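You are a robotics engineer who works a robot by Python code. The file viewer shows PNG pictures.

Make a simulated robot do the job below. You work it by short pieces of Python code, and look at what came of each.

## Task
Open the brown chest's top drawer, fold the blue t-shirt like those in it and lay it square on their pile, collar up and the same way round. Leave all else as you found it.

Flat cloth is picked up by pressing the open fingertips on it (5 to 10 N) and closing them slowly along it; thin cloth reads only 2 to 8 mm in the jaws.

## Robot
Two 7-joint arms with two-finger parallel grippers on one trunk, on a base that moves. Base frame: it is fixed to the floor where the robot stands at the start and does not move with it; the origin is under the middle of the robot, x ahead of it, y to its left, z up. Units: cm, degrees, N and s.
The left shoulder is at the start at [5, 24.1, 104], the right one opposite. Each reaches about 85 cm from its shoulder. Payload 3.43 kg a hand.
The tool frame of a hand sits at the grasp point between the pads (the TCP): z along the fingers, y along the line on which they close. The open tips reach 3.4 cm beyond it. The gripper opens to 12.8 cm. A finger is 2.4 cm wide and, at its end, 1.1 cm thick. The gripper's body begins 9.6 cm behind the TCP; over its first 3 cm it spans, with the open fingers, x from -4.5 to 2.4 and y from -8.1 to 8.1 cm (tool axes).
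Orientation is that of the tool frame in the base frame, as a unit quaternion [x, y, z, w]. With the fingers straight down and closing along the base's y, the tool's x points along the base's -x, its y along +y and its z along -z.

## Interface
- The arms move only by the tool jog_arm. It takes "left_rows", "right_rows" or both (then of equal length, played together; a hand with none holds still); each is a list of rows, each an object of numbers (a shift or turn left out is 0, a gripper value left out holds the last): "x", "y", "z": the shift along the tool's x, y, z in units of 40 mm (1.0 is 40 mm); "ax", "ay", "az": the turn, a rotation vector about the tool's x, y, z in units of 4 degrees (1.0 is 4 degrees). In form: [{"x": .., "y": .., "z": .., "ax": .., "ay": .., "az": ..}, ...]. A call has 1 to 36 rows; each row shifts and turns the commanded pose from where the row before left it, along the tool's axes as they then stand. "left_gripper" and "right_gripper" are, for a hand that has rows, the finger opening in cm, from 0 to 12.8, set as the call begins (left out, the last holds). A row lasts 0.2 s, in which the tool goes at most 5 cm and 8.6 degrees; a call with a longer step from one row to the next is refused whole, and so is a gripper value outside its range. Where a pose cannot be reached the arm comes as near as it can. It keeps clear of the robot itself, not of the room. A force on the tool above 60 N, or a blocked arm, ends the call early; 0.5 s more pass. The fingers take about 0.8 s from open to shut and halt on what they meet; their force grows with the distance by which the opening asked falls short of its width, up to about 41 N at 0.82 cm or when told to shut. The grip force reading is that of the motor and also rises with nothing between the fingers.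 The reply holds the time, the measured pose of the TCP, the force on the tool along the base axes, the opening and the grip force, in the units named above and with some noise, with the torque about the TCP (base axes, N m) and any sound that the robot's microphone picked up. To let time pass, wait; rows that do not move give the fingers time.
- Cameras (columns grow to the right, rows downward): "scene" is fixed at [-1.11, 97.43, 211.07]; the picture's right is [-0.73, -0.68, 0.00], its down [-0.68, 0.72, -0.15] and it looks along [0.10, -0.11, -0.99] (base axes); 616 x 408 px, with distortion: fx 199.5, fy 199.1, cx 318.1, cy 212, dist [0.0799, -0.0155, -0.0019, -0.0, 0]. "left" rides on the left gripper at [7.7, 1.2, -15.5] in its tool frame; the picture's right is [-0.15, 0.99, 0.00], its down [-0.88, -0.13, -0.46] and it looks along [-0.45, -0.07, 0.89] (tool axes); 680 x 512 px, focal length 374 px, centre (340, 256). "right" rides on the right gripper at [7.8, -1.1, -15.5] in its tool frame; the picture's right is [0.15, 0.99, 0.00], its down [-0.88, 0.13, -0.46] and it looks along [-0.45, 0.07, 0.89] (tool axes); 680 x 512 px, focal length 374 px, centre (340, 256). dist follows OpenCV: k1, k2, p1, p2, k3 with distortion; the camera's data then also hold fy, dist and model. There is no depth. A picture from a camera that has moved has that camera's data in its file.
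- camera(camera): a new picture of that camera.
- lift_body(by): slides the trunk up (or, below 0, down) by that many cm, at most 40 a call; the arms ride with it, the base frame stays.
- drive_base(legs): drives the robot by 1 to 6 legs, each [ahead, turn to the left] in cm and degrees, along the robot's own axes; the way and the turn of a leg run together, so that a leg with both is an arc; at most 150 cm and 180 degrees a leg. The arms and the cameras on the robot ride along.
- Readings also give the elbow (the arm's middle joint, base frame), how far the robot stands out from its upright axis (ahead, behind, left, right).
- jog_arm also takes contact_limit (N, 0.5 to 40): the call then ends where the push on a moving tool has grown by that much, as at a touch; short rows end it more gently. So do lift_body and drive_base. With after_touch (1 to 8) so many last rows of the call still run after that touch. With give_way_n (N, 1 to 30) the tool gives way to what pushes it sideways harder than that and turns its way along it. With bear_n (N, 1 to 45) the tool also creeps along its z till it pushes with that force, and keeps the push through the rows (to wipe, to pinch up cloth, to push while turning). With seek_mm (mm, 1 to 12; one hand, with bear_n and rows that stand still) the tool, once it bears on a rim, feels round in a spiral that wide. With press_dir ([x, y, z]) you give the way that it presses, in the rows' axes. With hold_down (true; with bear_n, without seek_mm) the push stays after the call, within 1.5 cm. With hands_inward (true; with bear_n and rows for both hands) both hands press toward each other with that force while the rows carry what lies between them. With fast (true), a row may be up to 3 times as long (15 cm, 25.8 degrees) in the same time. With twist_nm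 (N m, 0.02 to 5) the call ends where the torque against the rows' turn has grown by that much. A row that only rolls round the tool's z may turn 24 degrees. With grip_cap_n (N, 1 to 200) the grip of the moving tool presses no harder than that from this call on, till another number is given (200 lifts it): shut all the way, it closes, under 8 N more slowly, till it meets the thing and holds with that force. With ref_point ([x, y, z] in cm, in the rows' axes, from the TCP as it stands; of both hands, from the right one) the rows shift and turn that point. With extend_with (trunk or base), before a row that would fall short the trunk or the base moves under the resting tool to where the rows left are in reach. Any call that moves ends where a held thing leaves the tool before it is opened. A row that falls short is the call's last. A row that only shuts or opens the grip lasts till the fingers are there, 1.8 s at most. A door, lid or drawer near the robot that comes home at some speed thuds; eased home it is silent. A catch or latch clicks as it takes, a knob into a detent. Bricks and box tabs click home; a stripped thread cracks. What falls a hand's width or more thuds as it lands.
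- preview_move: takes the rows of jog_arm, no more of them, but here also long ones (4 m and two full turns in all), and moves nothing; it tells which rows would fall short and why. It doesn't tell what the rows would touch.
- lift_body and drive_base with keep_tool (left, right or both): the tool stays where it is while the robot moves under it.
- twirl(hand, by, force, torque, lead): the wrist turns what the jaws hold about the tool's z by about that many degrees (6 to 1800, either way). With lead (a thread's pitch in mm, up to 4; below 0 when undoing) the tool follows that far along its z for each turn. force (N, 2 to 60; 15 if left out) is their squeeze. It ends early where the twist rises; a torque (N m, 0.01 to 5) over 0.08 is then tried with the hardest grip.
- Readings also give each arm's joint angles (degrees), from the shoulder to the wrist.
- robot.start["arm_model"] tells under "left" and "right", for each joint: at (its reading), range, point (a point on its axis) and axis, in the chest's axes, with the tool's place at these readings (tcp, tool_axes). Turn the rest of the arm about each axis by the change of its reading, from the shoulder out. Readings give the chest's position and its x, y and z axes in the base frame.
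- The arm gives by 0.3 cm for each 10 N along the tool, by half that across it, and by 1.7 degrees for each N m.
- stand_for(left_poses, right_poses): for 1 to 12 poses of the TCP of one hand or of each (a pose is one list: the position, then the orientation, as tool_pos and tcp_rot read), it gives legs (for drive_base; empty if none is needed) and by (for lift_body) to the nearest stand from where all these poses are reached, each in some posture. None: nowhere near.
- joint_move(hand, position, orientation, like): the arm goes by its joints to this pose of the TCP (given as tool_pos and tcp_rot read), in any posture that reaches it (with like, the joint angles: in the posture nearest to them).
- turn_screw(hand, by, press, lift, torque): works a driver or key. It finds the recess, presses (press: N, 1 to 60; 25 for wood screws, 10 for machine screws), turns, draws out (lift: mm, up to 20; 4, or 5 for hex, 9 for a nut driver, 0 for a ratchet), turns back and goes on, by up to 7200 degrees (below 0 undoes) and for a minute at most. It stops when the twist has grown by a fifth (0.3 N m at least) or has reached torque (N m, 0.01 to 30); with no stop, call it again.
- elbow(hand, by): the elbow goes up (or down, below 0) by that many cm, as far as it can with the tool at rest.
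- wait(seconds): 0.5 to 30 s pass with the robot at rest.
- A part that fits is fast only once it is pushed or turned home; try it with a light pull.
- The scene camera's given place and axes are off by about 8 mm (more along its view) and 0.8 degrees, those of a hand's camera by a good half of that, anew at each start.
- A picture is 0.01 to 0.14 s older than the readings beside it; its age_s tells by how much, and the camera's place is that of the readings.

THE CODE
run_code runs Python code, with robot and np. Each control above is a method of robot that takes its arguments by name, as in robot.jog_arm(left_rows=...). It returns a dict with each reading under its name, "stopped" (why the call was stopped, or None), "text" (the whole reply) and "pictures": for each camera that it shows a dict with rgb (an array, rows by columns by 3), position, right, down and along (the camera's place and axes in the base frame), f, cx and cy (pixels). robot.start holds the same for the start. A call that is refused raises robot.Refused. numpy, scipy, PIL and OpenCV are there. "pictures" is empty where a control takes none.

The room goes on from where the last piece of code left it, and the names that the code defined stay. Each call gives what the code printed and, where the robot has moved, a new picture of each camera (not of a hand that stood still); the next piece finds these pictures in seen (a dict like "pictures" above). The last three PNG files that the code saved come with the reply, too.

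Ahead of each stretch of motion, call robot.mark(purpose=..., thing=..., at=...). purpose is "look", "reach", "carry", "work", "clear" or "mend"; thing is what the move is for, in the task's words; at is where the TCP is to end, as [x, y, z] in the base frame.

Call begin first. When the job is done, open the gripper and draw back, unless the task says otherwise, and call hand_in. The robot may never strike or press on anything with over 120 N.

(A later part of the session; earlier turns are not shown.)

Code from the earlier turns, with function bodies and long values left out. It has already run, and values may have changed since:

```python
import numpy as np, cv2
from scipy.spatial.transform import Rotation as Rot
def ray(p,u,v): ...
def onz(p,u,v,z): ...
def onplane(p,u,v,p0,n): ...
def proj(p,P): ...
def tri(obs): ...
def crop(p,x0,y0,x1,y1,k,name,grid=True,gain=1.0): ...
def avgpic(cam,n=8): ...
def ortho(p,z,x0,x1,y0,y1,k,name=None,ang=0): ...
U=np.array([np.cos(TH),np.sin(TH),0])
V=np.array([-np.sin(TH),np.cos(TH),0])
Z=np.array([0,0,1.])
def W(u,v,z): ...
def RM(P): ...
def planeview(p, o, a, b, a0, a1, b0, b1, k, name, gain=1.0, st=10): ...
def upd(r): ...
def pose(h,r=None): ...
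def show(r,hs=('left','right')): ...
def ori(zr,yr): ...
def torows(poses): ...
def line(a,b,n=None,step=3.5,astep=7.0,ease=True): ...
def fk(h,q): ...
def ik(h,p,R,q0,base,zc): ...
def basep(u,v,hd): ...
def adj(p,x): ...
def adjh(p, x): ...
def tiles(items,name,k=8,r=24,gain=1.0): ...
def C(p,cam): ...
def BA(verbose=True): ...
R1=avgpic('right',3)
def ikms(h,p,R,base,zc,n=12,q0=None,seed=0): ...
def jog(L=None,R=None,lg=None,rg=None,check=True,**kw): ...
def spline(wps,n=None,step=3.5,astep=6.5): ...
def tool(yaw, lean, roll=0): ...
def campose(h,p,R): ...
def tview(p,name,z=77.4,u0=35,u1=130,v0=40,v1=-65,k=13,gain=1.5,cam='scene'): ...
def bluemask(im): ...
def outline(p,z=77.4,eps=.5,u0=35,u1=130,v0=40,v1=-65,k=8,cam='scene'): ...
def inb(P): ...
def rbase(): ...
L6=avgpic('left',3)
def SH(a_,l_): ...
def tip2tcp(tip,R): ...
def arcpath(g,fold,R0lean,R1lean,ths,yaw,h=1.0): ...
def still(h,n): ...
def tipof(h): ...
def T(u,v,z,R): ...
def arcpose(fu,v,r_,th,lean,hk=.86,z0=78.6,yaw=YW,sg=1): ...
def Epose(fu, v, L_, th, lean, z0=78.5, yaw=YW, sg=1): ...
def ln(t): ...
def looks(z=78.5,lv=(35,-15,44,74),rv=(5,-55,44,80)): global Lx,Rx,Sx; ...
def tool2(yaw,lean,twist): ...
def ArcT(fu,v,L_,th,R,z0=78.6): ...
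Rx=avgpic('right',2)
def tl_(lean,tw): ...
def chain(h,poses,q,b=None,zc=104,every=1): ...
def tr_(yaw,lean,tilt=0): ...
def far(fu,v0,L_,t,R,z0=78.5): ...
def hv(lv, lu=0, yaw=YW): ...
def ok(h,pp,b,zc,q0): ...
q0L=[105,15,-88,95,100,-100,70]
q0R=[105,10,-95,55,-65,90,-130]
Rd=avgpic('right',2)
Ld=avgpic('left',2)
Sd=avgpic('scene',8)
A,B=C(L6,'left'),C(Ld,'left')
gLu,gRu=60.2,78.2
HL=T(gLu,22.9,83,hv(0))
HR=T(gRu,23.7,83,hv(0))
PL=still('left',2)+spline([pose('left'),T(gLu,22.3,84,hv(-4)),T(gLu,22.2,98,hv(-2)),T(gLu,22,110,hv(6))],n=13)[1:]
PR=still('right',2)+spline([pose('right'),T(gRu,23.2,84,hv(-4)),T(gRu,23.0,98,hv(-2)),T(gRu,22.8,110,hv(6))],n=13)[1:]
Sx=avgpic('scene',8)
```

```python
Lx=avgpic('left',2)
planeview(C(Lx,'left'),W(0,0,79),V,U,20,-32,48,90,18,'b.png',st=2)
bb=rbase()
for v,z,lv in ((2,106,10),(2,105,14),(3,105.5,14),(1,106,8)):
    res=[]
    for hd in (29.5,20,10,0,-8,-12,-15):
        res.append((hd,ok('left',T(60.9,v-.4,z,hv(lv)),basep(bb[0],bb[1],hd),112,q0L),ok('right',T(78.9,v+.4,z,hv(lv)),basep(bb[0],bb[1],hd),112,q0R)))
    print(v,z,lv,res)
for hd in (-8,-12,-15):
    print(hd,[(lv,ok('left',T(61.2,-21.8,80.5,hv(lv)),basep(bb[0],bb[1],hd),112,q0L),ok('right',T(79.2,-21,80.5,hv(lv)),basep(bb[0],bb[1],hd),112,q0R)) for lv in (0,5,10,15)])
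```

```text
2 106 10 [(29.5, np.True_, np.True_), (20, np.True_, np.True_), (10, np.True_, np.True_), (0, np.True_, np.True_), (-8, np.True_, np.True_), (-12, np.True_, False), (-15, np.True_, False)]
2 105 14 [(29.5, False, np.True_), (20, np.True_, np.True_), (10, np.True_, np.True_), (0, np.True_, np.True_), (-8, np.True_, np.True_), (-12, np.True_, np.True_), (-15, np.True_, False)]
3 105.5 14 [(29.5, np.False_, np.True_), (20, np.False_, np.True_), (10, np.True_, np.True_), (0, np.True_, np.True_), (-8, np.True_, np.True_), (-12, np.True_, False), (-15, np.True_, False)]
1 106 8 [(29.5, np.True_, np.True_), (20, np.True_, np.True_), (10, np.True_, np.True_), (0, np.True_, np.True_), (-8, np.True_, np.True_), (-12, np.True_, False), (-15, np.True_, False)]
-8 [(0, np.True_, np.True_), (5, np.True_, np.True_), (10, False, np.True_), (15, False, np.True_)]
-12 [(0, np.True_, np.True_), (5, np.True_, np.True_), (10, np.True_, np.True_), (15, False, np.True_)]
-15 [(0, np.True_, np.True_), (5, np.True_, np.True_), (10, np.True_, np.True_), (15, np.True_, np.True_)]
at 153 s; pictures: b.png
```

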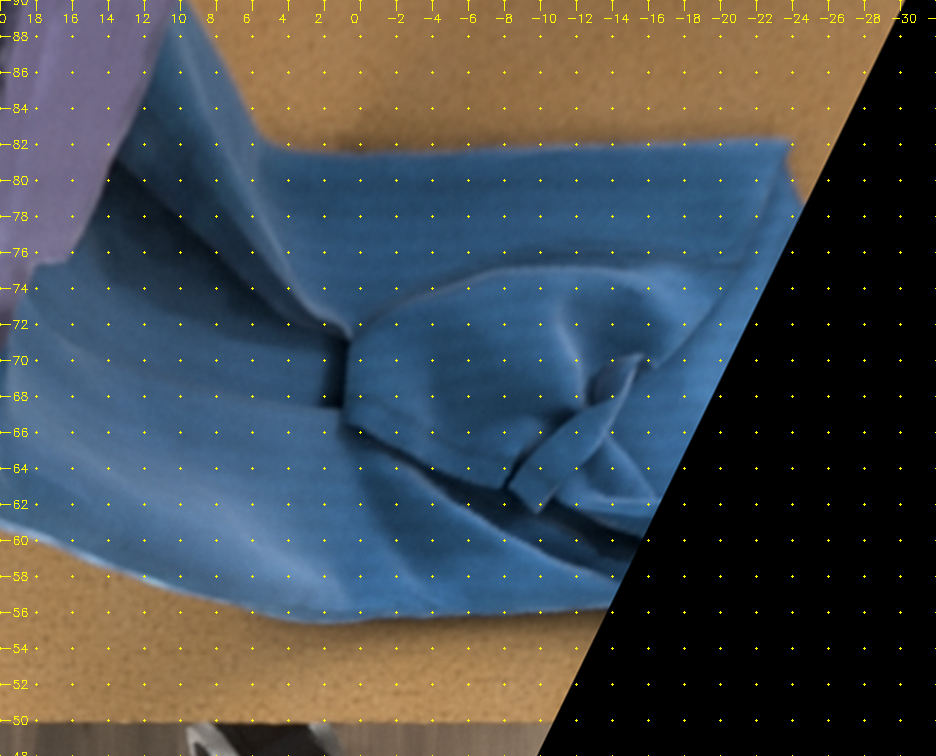

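```python
def both(vs,zs,lvs,n,uL=60.4,uR=78.4,dv=.4):
    return (spline([pose('left')]+[T(uL,v-dv,z,hv(l)) for v,z,l in zip(vs,zs,lvs)],n=n),spline([pose('right')]+[T(uR,v+dv,z,hv(l)) for v,z,l in zip(vs,zs,lvs)],n=n))
PL,PR=both([14,7,1.3],[109.6,108.3,106],[8,9,10],9)
r=jog(L=PL,R=PR)
r=upd(robot.drive_base(legs=[[0,-39.5]],keep_tool='both'));show(r);print(rbase())
Sx=avgpic('scene',8);tview(Sx,'a.png',z=78.6,gain=1.8,u0=40,u1=115);
```

```text
Traceback (most recent call last):
  File "code72", line 5, in <module>
    r=jog(L=PL,R=PR)
  File "code14", line 9, in jog
    if 'fall short' in t: raise RuntimeError(t)
                          ^^^^^^^^^^^^^^^^^^^^^
RuntimeError: left hand would fall short: row 8, 9 (row 8: the arm would meet the robot's body; short by 2.5 cm and 0.0 degrees; no clear posture reaches the last pose from here; it does with the tool turned by [-27.0, -12.0, 0.0] degrees about the base axes; with extend_with the robot looks for a place from which the rows are in reach)
at 153 s; pictures: scene
```

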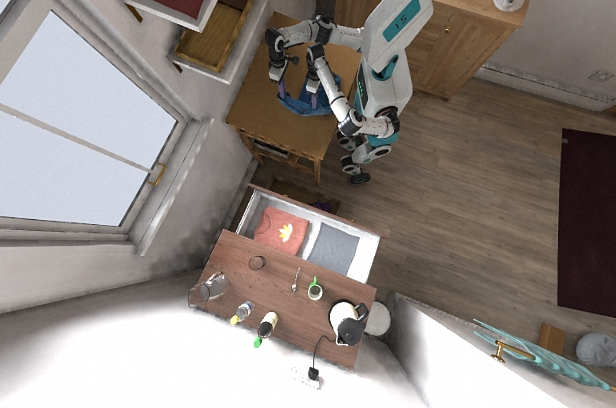

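```python
for v,z,lv in ((7,108.3,9),(6,108,9),(-6,102,12),(-8,101,12)):
    print(v,[(hd,bool(ok('left',T(60.4,v-.4,z,hv(lv)),basep(bb[0],bb[1],hd),112,q0L)),bool(ok('right',T(78.4,v+.4,z,hv(lv)),basep(bb[0],bb[1],hd),112,q0R))) for hd in (10,5,2,0,-3,-8,-12,-15,-18)])
PL,PR=both([14,6.5],[109.6,108.2],[8,9],7)
print(robot.preview_move(left_rows=torows(PL),right_rows=torows(PR))['text'])
```

```text
7 [(10, True, True), (5, True, True), (2, True, True), (0, True, True), (-3, True, False), (-8, True, False), (-12, True, False), (-15, False, False), (-18, False, False)]
6 [(10, True, True), (5, True, True), (2, True, True), (0, True, True), (-3, True, True), (-8, True, False), (-12, True, False), (-15, True, False), (-18, True, False)]
-6 [(10, True, True), (5, True, True), (2, True, True), (0, True, True), (-3, True, True), (-8, True, True), (-12, True, True), (-15, True, True), (-18, True, True)]
-8 [(10, True, True), (5, True, True), (2, True, True), (0, True, True), (-3, True, True), (-8, True, True), (-12, True, True), (-15, True, True), (-18, True, True)]
every row is in reach
at 153 s; pictures: scene
```

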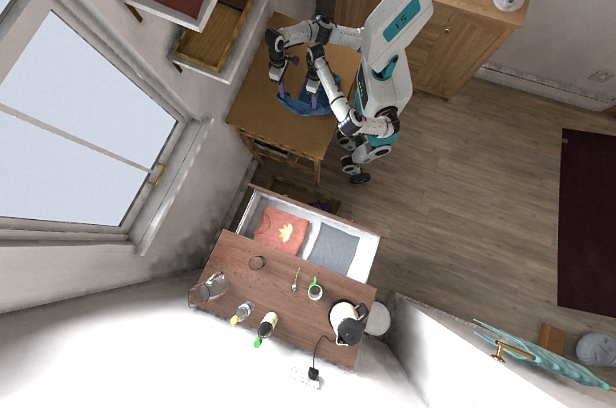

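```python
r=jog(L=PL,R=PR)
r=upd(robot.drive_base(legs=[[0,-28]],keep_tool='both'));show(r);print(rbase())
Sx=avgpic('scene',8);tview(Sx,'a.png',z=78.6,gain=1.8,u0=40,u1=115);
PL,PR=both([-1,-7],[106.3,103],[10,12],5)
print(robot.preview_move(left_rows=torows(PL),right_rows=torows(PR))['text'])
```

```text
t 154.6 stopped None base [26.02, 7.93, 51.5] trunk [-29.1, 11.0]
  left room [ 60.42   5.54 111.5 ] z [-0.01  0.16 -0.99] y [-0.04  0.99  0.16] F [-0.9  1.7 -0.1] w 0.34 g 40.9 q [130.9, -10.0, -90.0, 74.9, 126.1, -101.0, 58.5] elb [ 43.  26. 132.]
  right room [ 78.44   6.4  111.49] z [-0.01  0.16 -0.99] y [-0.04  0.99  0.16] F [-0.2 -2.6 -0.6] w 0.31 g 34.1 q [112.2, 36.8, -80.7, 83.1, -71.8, 105.1, -101.0] elb [ 72. -24. 122.]
t 159.4 stopped None base [26.12, 8.26, 23.4] trunk [-29.1, 11.0]
  left room [ 60.42   5.63 111.49] z [-0.    0.15 -0.99] y [-0.04  0.99  0.15] F [-1.3  1.7 -1.2] w 0.34 g 41.6 q [133.8, 19.5, -96.1, 100.6, 130.3, -100.6, 80.2] elb [ 53.  31. 132.]
  right room [ 78.41   6.32 111.47] z [-0.01  0.15 -0.99] y [-0.04  0.99  0.15] F [-0.2 -0.8 -0.2] w 0.31 g 34.4 q [112.3, -10.0, -79.8, 37.5, -74.9, 104.1, -128.0] elb [ 60. -18. 124.]
[27.31229274 -2.12618558  1.4       ]
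every row is in reach
at 160 s; pictures: scene, right, left, a.png
```

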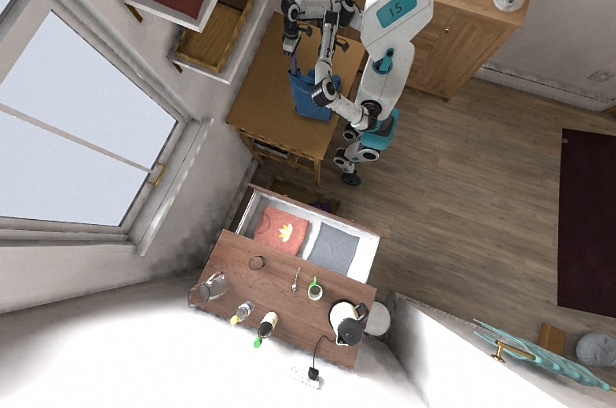

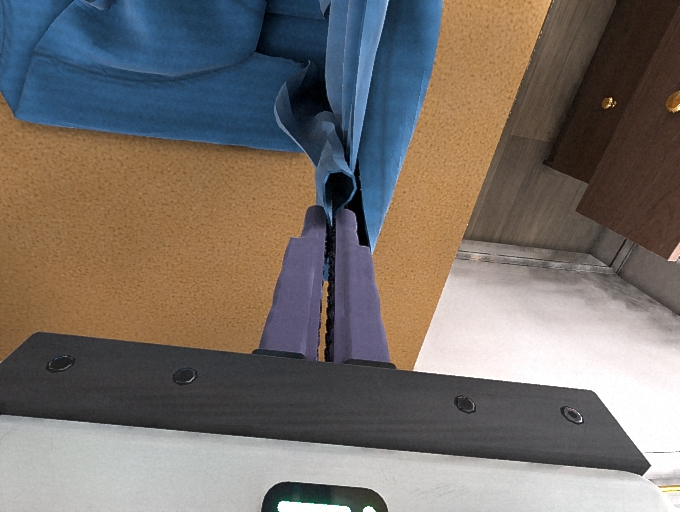

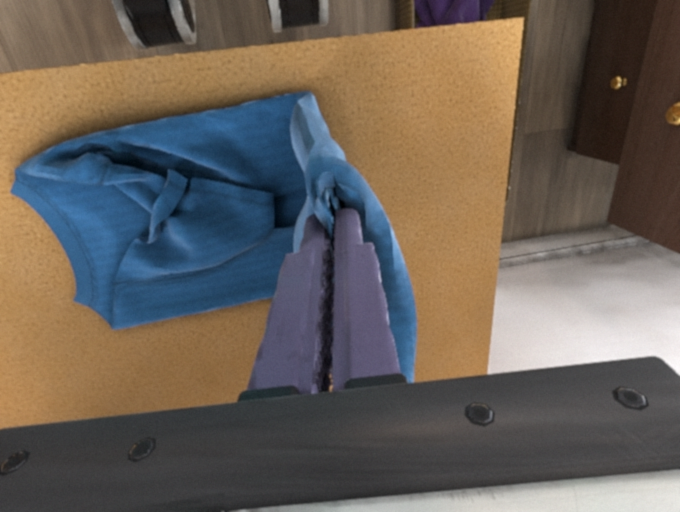

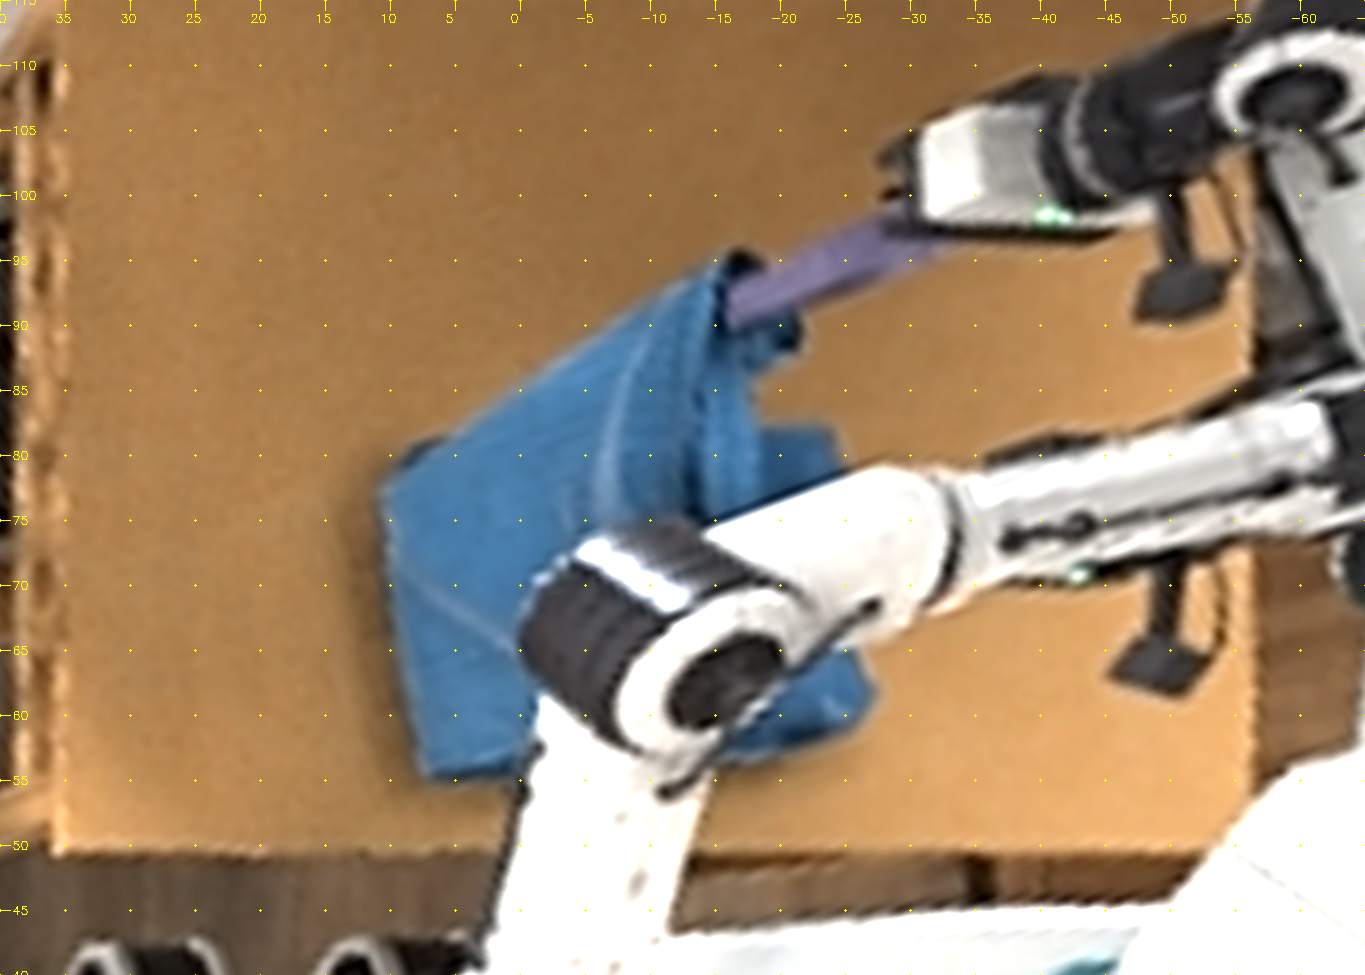

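```python
r=jog(L=PL,R=PR)
r=upd(robot.drive_base(legs=[[0,-17]],keep_tool='both'));print(rbase())
Lx=avgpic('left',2);planeview(C(Lx,'left'),W(0,0,79),V,U,20,-32,48,90,18,'b.png',st=2)
for le in (16,12,8,4):
    PL,PR=both([-13.5,-18.5,-21.0],[96.5,88,81.2],[13,(13+le)/2,le],9)
    t=robot.preview_move(left_rows=torows(PL),right_rows=torows(PR))['text'];print(le,t[:200])
    if 'short' not in t: break
r=jog(L=PL,R=PR);print(tipof('left'),tipof('right'))
Sx=avgpic('scene',8);tview(Sx,'a.png',z=79.2,gain=1.8,u0=40,u1=115);
```

```text
t 161.3 stopped None base [26.12, 8.26, 23.4] trunk [-29.1, 11.0]
  left room [ 60.44  -8.18 106.23] z [-0.01  0.21 -0.98] y [-0.04  0.98  0.21] F [-1.2  2.9  0.3] w 0.34 g 40.9 q [129.1, -7.5, -98.2, 81.6, 129.5, -96.2, 85.3] elb [ 55.  16. 131.]
  right room [ 78.4   -7.3  106.29] z [-0.01  0.21 -0.98] y [-0.04  0.98  0.21] F [ 0.4 -1.  -0.2] w 0.31 g 33.9 q [103.6, 20.8, -78.6, 73.6, -74.8, 99.1, -123.7] elb [ 61. -35. 119.]
[ 26.82529116  -2.26376994 -15.1       ]
16 left hand would fall short: row 9 (row 9: the arm would meet the robot's body; short by 0.5 cm and 0.0 degrees; another posture of the arm reaches the last pose; with extend_with the robot looks for a
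12 every row is in reach
t 167.0 stopped None base [25.72, 7.95, 6.9] trunk [-29.1, 11.0]
  left room [ 60.41 -22.22  84.53] z [-0.01  0.21 -0.98] y [-0.04  0.98  0.21] F [-0.8  2.  -1. ] w 0.34 g 41.1 q [101.6, -17.6, -112.1, 70.6, 112.2, -82.2, 99.8] elb [ 63.   1. 117.]
  right room [ 78.51 -21.34  84.54] z [-0.01  0.21 -0.98] y [-0.05  0.98  0.21] F [-1.2  0.6  0.5] w 0.31 g 33.7 q [83.3, 16.0, -86.7, 65.0, -85.9, 82.5, -150.0] elb [ 53. -41. 109.]
[ 60.37089565 -21.50364667  81.20570486] [ 78.47403293 -20.63203849  81.21578781]
at 167 s; pictures: scene, right, left, b.png, a.png
```

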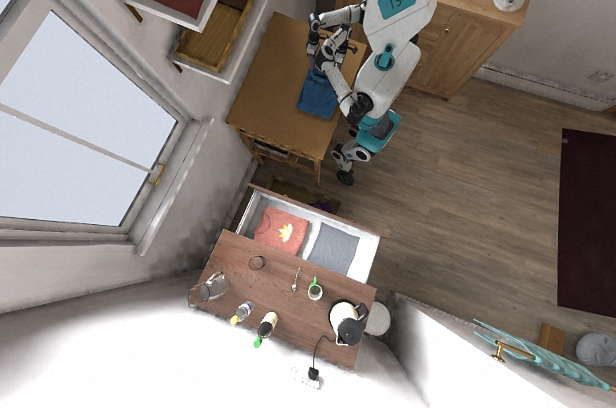

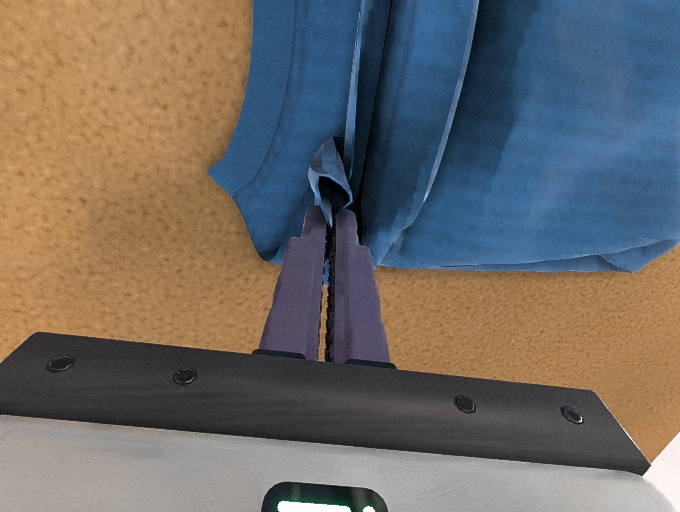

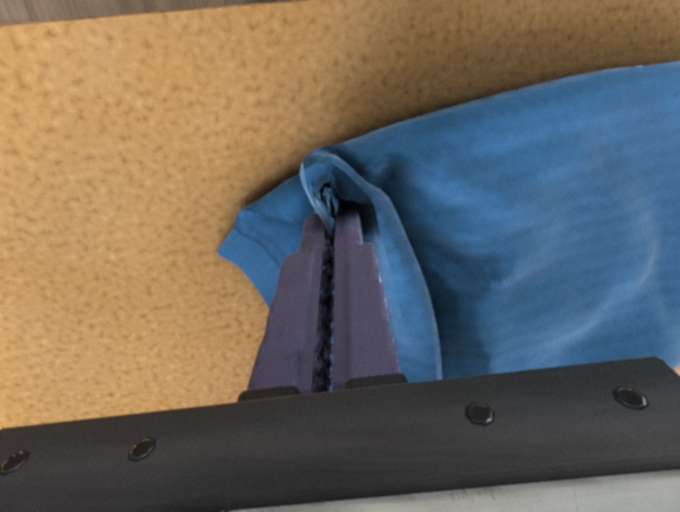

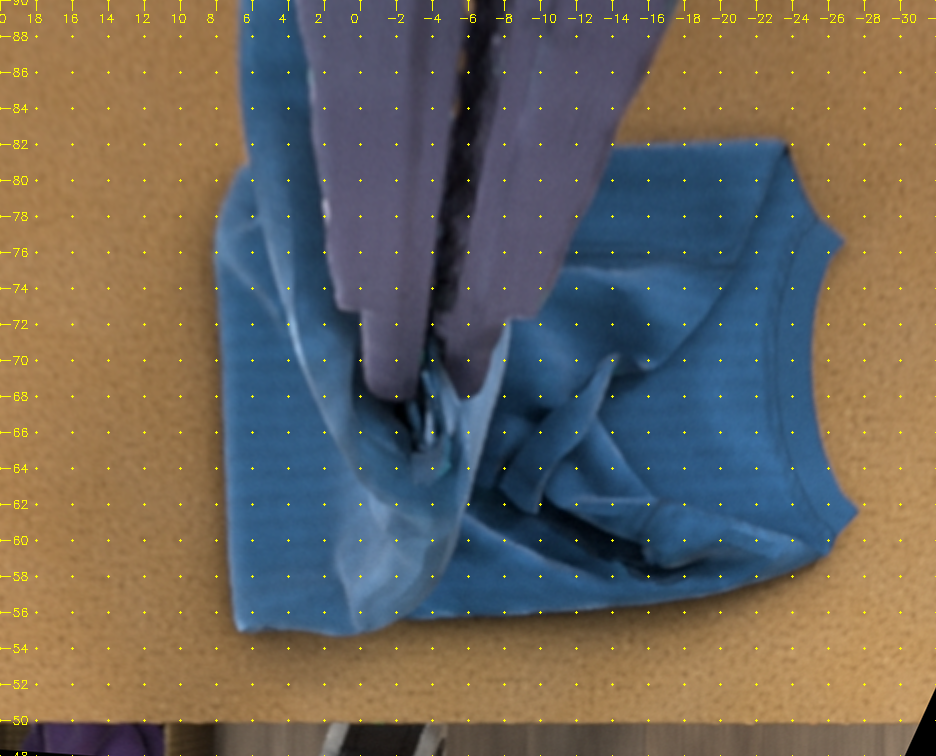

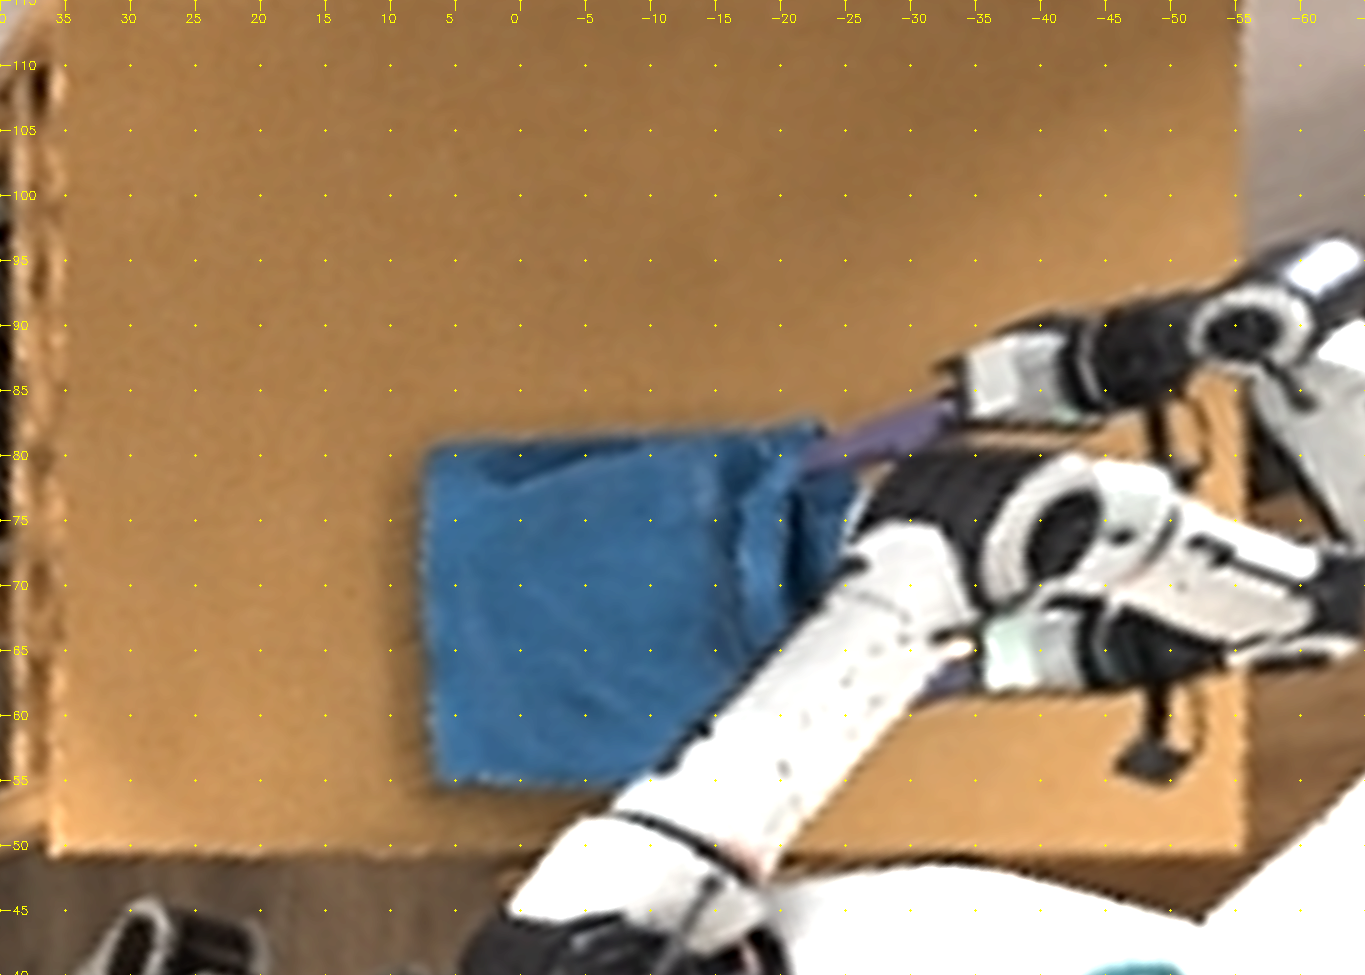

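```python
PL=still('left',3)+spline([pose('left'),T(60.4,-23.4,81.6,hv(6)),T(60.4,-23.5,85,hv(4)),T(60.4,-17,90,hv(0))],n=7)[1:]
PR=still('right',3)+spline([pose('right'),T(78.4,-22.8,81.6,hv(6)),T(78.4,-22.8,85,hv(4)),T(78.4,-16,90,hv(0))],n=7)[1:]
robot.mark(purpose='clear',thing='blue t-shirt (folded in half)',at=PR[-1][0].round(1).tolist())
r=jog(L=PL,R=PR,lg=2.2,rg=2.2,grip_cap_n=200)
looks(z=80,rv=(15,-35,48,90),lv=(15,-35,48,90))
```

```text
t 174.4 stopped None base [25.71, 7.95, 6.9] trunk [-29.1, 11.0]
  left room [ 60.43 -16.89  93.38] z [ 0.   -0.01 -1.  ] y [-0.04  1.   -0.01] F [-1.6  1.2 -1.8] w 2.24 g 0.0 q [112.8, 3.9, -103.5, 98.5, 111.2, -75.3, 107.0] elb [ 66.  12. 124.]
  right room [ 78.41 -15.92  93.4 ] z [-0. -0. -1.] y [-0.04  1.   -0.  ] F [-0.2 -0.   0.2] w 2.21 g 0.0 q [94.8, 3.3, -88.0, 61.7, -87.0, 94.5, -139.0] elb [ 55. -35. 115.]
at 174 s; pictures: scene, right, left, a.png, b.png, c.png
```

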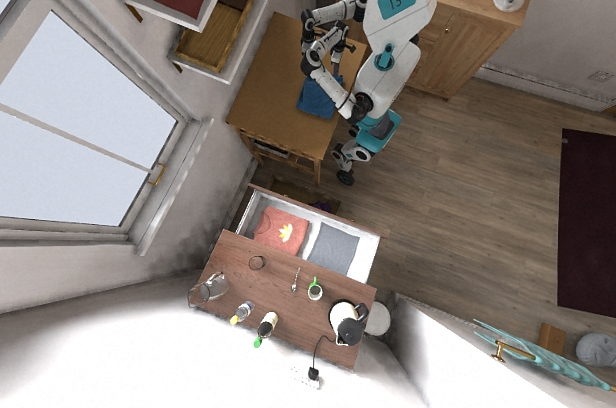

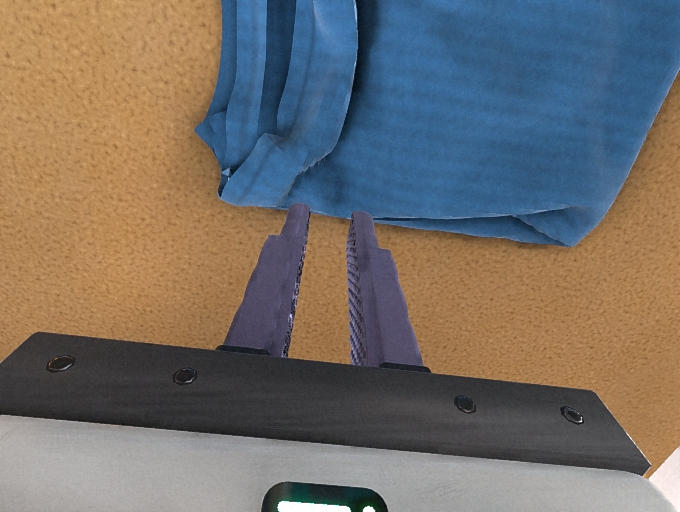

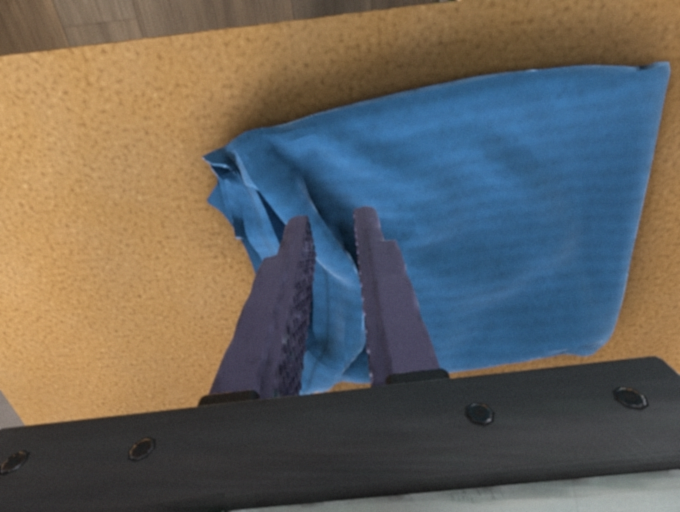

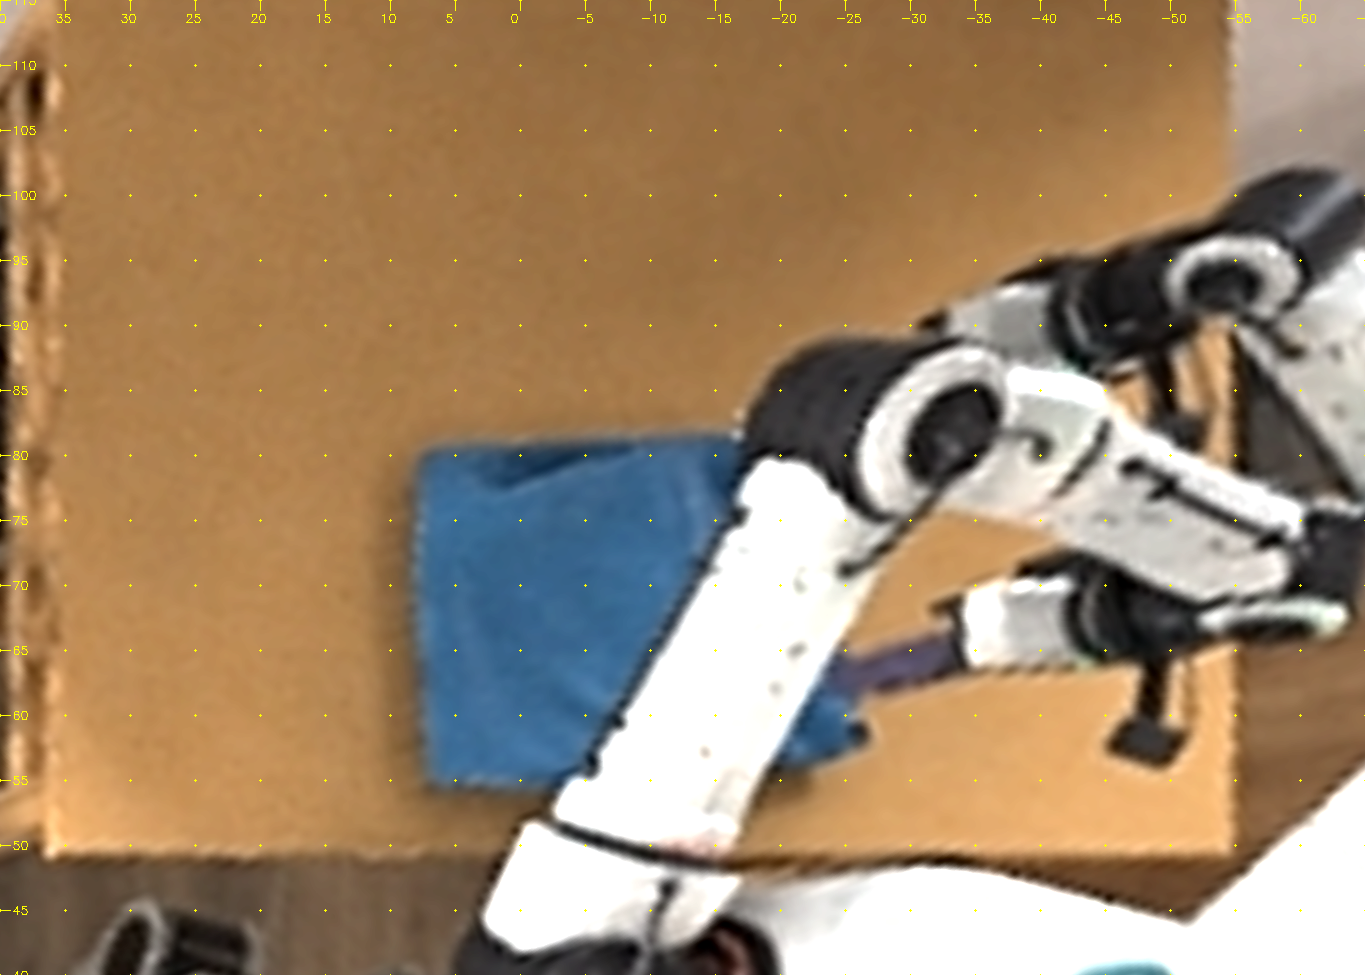

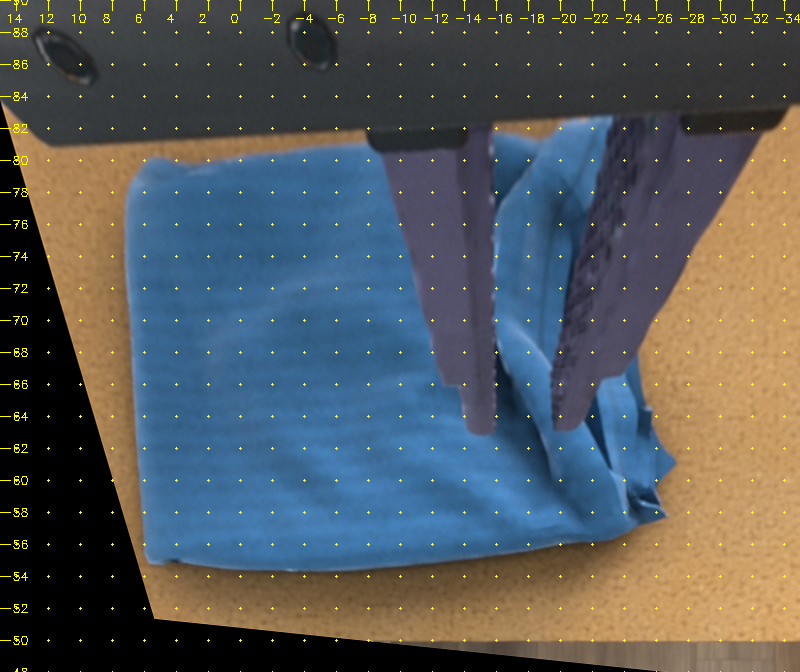

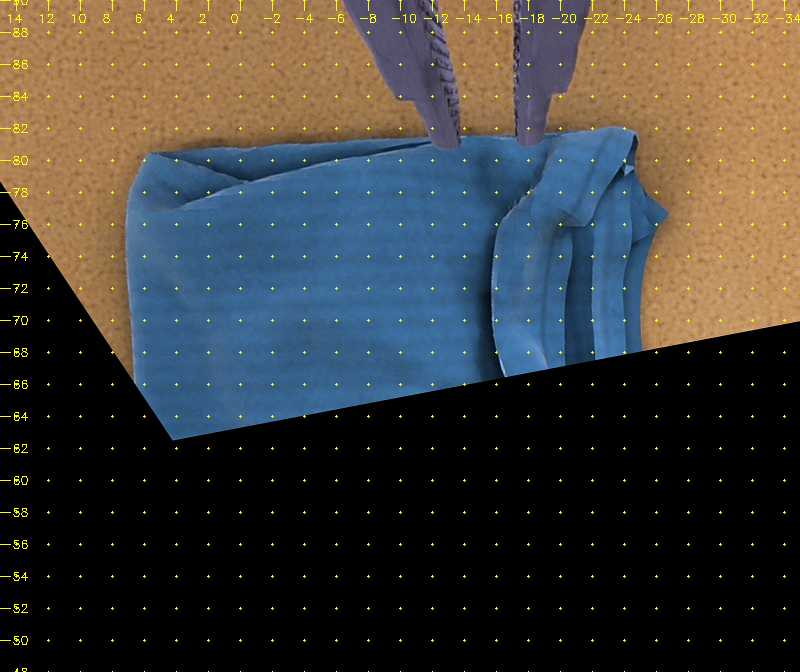

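```python
def hp(psi,pitch,side): return Rot.from_euler('z',psi,degrees=True)*hv(pitch,-side,0)
def pair(cu,cv,z,psi,pL,pR,sL,sR,sep=17.0):
    d=np.array([np.cos(np.radians(psi)),np.sin(np.radians(psi))])*sep/2
    return T(cu-d[0],cv-d[1],z,hp(psi,pL,sL)),T(cu+d[0],cv+d[1],z,hp(psi,pR,sR))
def chain2(seq,qL,qR,b,zc):
    for a_ in seq:
        l_,r_=pair(*a_);qL,eL=ik('left',*l_,np.array(qL,float),b,zc);qR,eR=ik('right',*r_,np.array(qR,float),b,zc)
        print(a_,'L',qL.round(0).astype(int).tolist(),round(eL,1),'R',qR.round(0).astype(int).tolist(),round(eR,1))
    return qL,qR
qL=[90,20,-92,100,88,-88,55];qR=[87,10,-90,60,-90,90,-105]
print('table');qL,qR=chain2([(67.6,5,79,2.6,-14,-14,10,15),(67.6,12,95,2.6,-5,-5,10,15),(67.6,20,112,2.6,22,22,10,15),(67.6,9,110,2.6,22,22,10,15),(67,15,118,-20,40,40,10,15),(68,20,119,-45,55,55,8,15),(72,22,119,-62,65,65,0,15)],qL,qR,basep(26.8,-2.3,28),112)
for hd in (14,17,20):
    print('drawer',hd);chain2([(55,86,119,-90,75,75,12,25),(72,89,119,-90,90,90,16,35),(73,89,102,-90,85,85,16,35),(66,89,92,-90,65,65,14,28),(54,89,80,-90,40,40,12,22),(45,92,70.5,-90,22,22,12,15)],qL,qR,basep(-6,50,hd),110)
```

```text
table
(67.6, 5, 79, 2.6, -14, -14, 10, 15) L [79, 5, -91, 92, 94, -81, 59] 0.0 R [83, 22, -93, 68, -84, 100, -106] 0.0
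(67.6, 12, 95, 2.6, -5, -5, 10, 15) L [97, 8, -80, 92, 108, -101, 61] 0.0 R [97, 15, -84, 59, -75, 109, -106] 0.0
(67.6, 20, 112, 2.6, 22, 22, 10, 15) L [138, -4, -107, 71, 131, -113, 42] 0.0 R [108, 13, -71, 47, -68, 104, -112] 0.0
(67.6, 9, 110, 2.6, 22, 22, 10, 15) L [138, -19, -103, 61, 137, -113, 49] 0.0 R [103, 35, -69, 74, -64, 105, -107] 0.0
(67, 15, 118, -20, 40, 40, 10, 15) L [152, -11, -106, 76, 124, -113, 24] 0.0 R [106, 45, -62, 93, -68, 86, -79] 0.0
(68, 20, 119, -45, 55, 55, 8, 15) L [155, 10, -105, 108, 100, -95, 15] 0.0 R [106, 49, -61, 120, -96, 76, -38] 0.0
(72, 22, 119, -62, 65, 65, 0, 15) L [150, 29, -110, 123, 73, -74, 8] 0.0 R [107, 42, -67, 128, -120, 86, -14] 0.0
drawer 14
(55, 86, 119, -90, 75, 75, 12, 25) L [139, 51, -126, 100, 52, -40, -21] 0.0 R [107, 0, -82, 81, -147, 74, -8] 0.0
(72, 89, 119, -90, 90, 90, 16, 35) L [109, 27, -112, 55, 20, -26, 1] 0.0 R [99, -7, -89, 36, -157, 24, -18] 0.0
(73, 89, 102, -90, 85, 85, 16, 35) L [91, 26, -107, 52, -2, -27, 16] 0.0 R [98, -18, -145, 29, -162, 18, 43] 0.9
(66, 89, 92, -90, 65, 65, 14, 28) L [102, 33, -126, 70, 29, -28, -2] 0.0 R [104, -18, -143, 50, -135, 28, 34] 0.0
(54, 89, 80, -90, 40, 40, 12, 22) L [107, 39, -137, 83, 61, -32, -30] 0.0 R [100, -18, -133, 59, -108, 37, 17] 0.0
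(45, 92, 70.5, -90, 22, 22, 12, 15) L [101, 41, -139, 81, 79, -37, -51] 0.0 R [69, -21, -90, 42, -128, 60, -8] 0.8
drawer 17
(55, 86, 119, -90, 75, 75, 12, 25) L [136, 46, -125, 97, 52, -38, -20] 0.0 R [107, 4, -82, 84, -147, 77, -8] 0.0
(72, 89, 119, -90, 90, 90, 16, 35) L [108, 21, -112, 49, 22, -23, 0] 0.0 R [99, -1, -89, 44, -161, 28, -15] 0.0
(73, 89, 102, -90, 85, 85, 16, 35) L [90, 20, -105, 45, -2, -24, 15] 0.0 R [102, -13, -145, 39, -162, 23, 45] 1.2
(66, 89, 92, -90, 65, 65, 14, 28) L [101, 28, -126, 65, 32, -25, -3] 0.0 R [106, -14, -144, 56, -139, 30, 38] 0.0
(54, 89, 80, -90, 40, 40, 12, 22) L [105, 34, -135, 79, 64, -31, -33] 0.0 R [102, -14, -134, 64, -111, 37, 23] 0.0
(45, 92, 70.5, -90, 22, 22, 12, 15) L [99, 37, -136, 77, 81, -38, -54] 0.0 R [80, -21, -111, 42, -106, 54, -2] 0.0
drawer 20
(55, 86, 119, -90, 75, 75, 12, 25) L [134, 41, -124, 94, 53, -36, -19] 0.0 R [107, 8, -82, 87, -147, 79, -7] 0.0
(72, 89, 119, -90, 90, 90, 16, 35) L [106, 15, -112, 42, 25, -20, -2] 0.0 R [100, 6, -90, 51, -162, 32, -13] 0.0
(73, 89, 102, -90, 85, 85, 16, 35) L [89, 13, -104, 37, -2, -20, 13] 0.0 R [105, -8, -145, 47, -162, 27, 45] 1.4
(66, 89, 92, -90, 65, 65, 14, 28) L [100, 22, -126, 60, 35, -23, -6] 0.0 R [107, -9, -144, 61, -142, 33, 41] 0.0
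(54, 89, 80, -90, 40, 40, 12, 22) L [103, 30, -133, 75, 68, -31, -37] 0.0 R [104, -11, -135, 68, -113, 38, 27] 0.0
(45, 92, 70.5, -90, 22, 22, 12, 15) L [97, 33, -133, 73, 83, -38, -57] 0.0 R [87, -19, -125, 48, -94, 48, 5] 0.0
at 174 s; pictures: none, as the robot has not moved
```

```python
robot.mark(purpose='reach',thing='folded blue t-shirt (fold edge)',at=W(67.6,5,82).round(1).tolist())
r=upd(robot.drive_base(legs=[[0,43]]))
r=upd(robot.lift_body(by=8));show(r);print(rbase(),r['chest position'])
Se=avgpic('scene',8);Re=avgpic('right',2);Le=avgpic('left',2)
l_,r_=pair(67.6,6.2,84.5,2.6,-14,-14,10,15)
r=jog(L=spline([pose('left'),l_],n=9),R=spline([pose('right'),r_],n=9),lg=4.6,rg=4.6)
looks(z=79.3,rv=(15,-20,58,90),lv=(15,-20,48,80))
```

```text
t 178.7 stopped None base [25.6, 7.75, 51.4] trunk [-37.1, 3.0]
  left room [ 61.03  10.64 101.3 ] z [ 0. -0. -1.] y [-0.73  0.68 -0.01] F [-1.5  1.5 -1.6] w 2.24 g 0.0 q [112.6, 3.6, -103.6, 98.3, 111.2, -75.4, 107.4] elb [ 45.  35. 132.]
  right room [ 73.18  23.86 101.32] z [ 0. -0. -1.] y [-0.73  0.69 -0.  ] F [-0.3 -1.9 -0.7] w 2.21 g 0.1 q [94.7, 3.6, -88.1, 62.1, -86.9, 94.2, -138.9] elb [ 70.  -6. 123.]
[26.63910778 -2.40425392 29.4       ] [25.84, 7.91, 120.1]
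t 181.0 stopped None base [25.6, 7.74, 51.4] trunk [-37.1, 3.0]
  left room [59.68  6.6  87.8 ] z [-0.17 -0.25 -0.95] y [-0.04  0.97 -0.24] F [-1.3 -0.6 -0.1] w 4.63 g 0.0 q [89.4, 3.0, -106.2, 90.4, 106.3, -67.2, 54.1] elb [ 47.  36. 119.]
  right room [76.94  7.43 87.75] z [-0.25 -0.25 -0.94] y [-0.04  0.97 -0.24] F [ 0.3 -1.  -1.7] w 4.63 g 0.0 q [82.1, 20.8, -95.3, 65.9, -83.4, 97.3, -106.1] elb [ 73. -15. 115.]
at 181 s; pictures: scene, right, left, a.png, b.png, c.png
```

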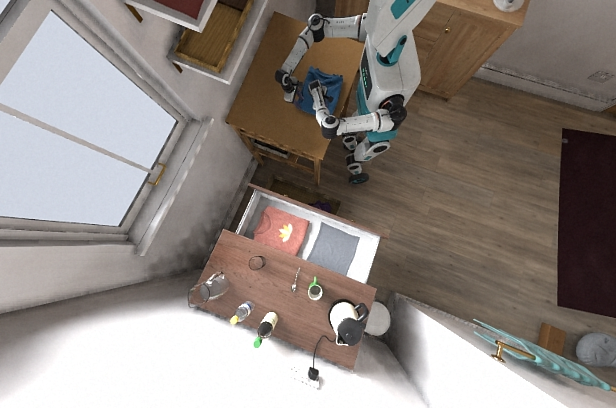

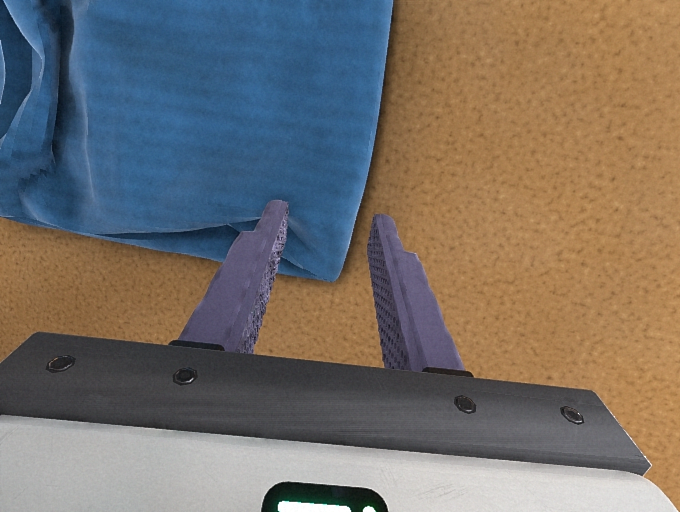

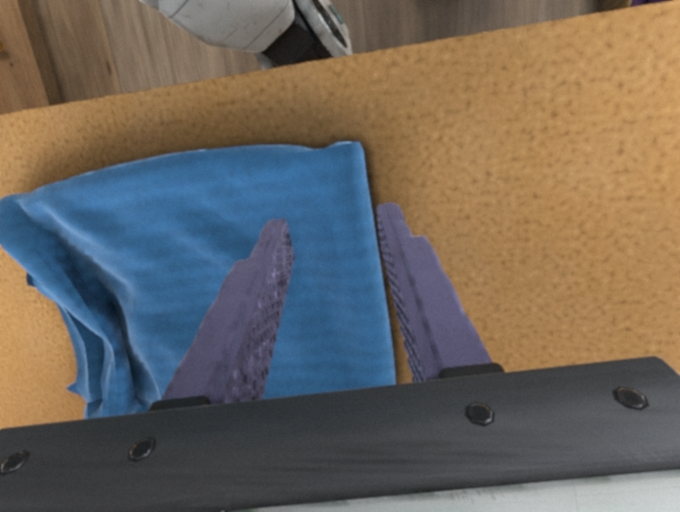

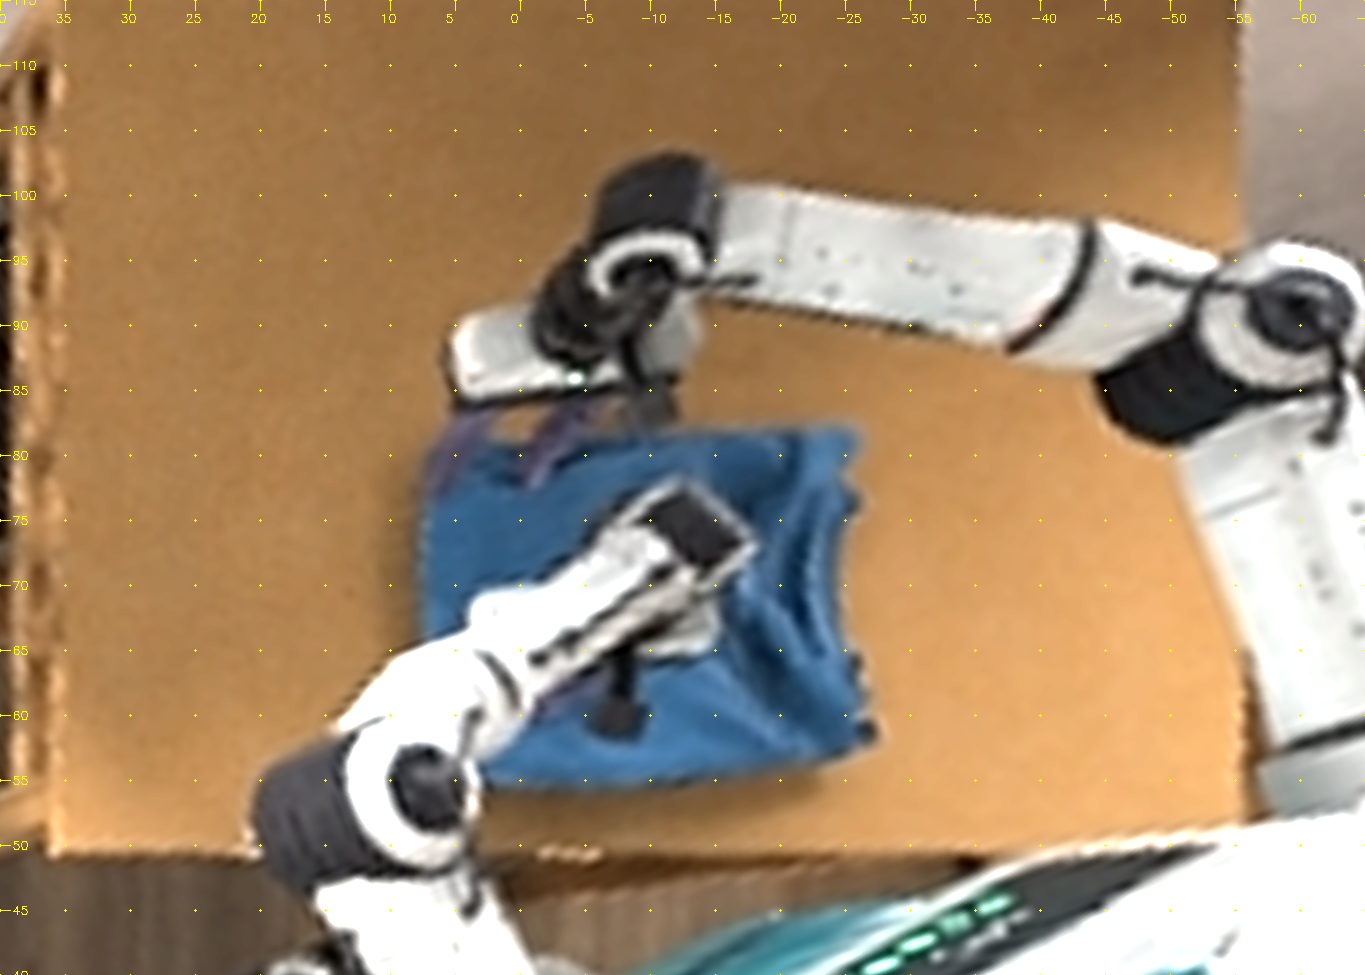

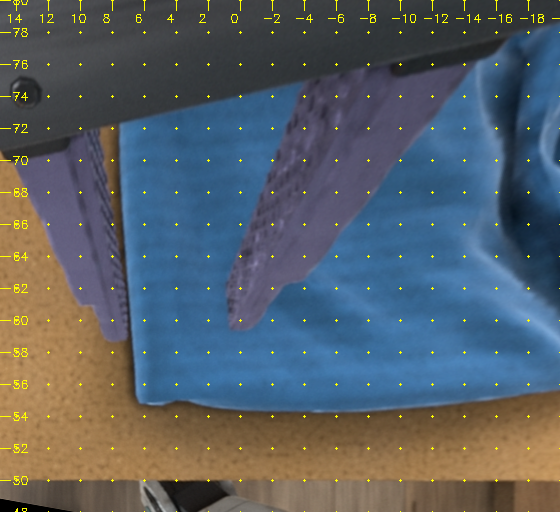

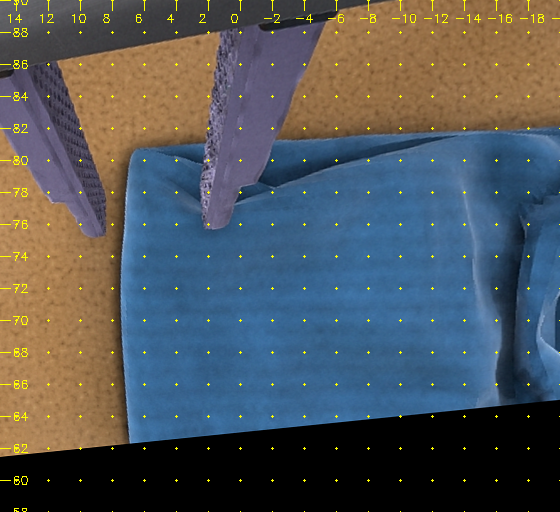

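```python
l_,r_=pair(67.1,5.4,79.15,2.2,-10,-10,10,15)
r=jog(L=line(pose('left'),l_,n=3),R=line(pose('right'),r_,n=3))
r=jog(L=still('left',4),R=still('right',4),bear_n=6,check=False);print(tipof('left'),tipof('right'))
a,b_=pose('left'),pose('right')
r=jog(L=line(a,(a[0]-Z*.35,a[1]),n=16,ease=False),R=line(b_,(b_[0]-Z*.35,b_[1]),n=16,ease=False),lg=0.0,rg=0.0,grip_cap_n=7.5,check=False);print(tipof('left'),tipof('right'))
```

```text
t 182.1 stopped None base [25.6, 7.75, 51.4] trunk [-37.1, 3.0]
  left room [59.13  5.7  82.48] z [-0.16 -0.18 -0.97] y [-0.04  0.98 -0.17] F [-0.9 -0.4  1.4] w 4.63 g 0.1 q [85.0, -2.2, -111.0, 86.5, 100.7, -65.4, 57.1] elb [ 48.  33. 116.]
  right room [76.49  6.33 82.42] z [-0.25 -0.18 -0.95] y [-0.04  0.98 -0.17] F [0.4 0.6 1. ] w 4.6 g 0.0 q [76.7, 24.4, -95.8, 68.6, -86.1, 89.3, -107.9] elb [ 73. -17. 113.]
t 183.3 stopped None base [25.59, 7.75, 51.4] trunk [-37.1, 3.0]
  left room [59.04  5.59 82.06] z [-0.16 -0.18 -0.97] y [-0.04  0.98 -0.17] F [-0.7  0.3  3.4] w 4.63 g 0.0 q [84.5, -2.4, -111.3, 86.2, 100.2, -65.0, 57.2] elb [ 48.  33. 116.]
  right room [76.39  6.31 82.1 ] z [-0.25 -0.17 -0.95] y [-0.04  0.98 -0.17] F [1.2 0.9 6.3] w 4.6 g 0.0 q [76.3, 24.5, -95.8, 68.9, -86.3, 88.7, -107.8] elb [ 73. -17. 113.]
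[58.4828102   4.99064333 78.76029248] [75.53551954  5.72621119 78.86151909]
t 189.1 stopped None base [25.6, 7.74, 51.4] trunk [-37.1, 3.0]
  left room [59.04  5.55 82.06] z [-0.16 -0.18 -0.97] y [-0.04  0.98 -0.18] F [-0.9  0.7  8.7] w 1.87 g 4.9 q [84.3, -2.2, -111.1, 86.3, 100.1, -64.9, 57.1] elb [ 48.  33. 116.]
  right room [76.35  6.31 82.06] z [-0.25 -0.18 -0.95] y [-0.04  0.98 -0.18] F [-0.9 -1.7 10.6] w 1.64 g 5.1 q [76.2, 24.2, -95.9, 68.2, -86.3, 89.0, -108.0] elb [ 73. -17. 112.]
[58.48807161  4.9342319  78.76130991] [75.49544701  5.69226697 78.8277307 ]
at 189 s; pictures: scene, right, left
```

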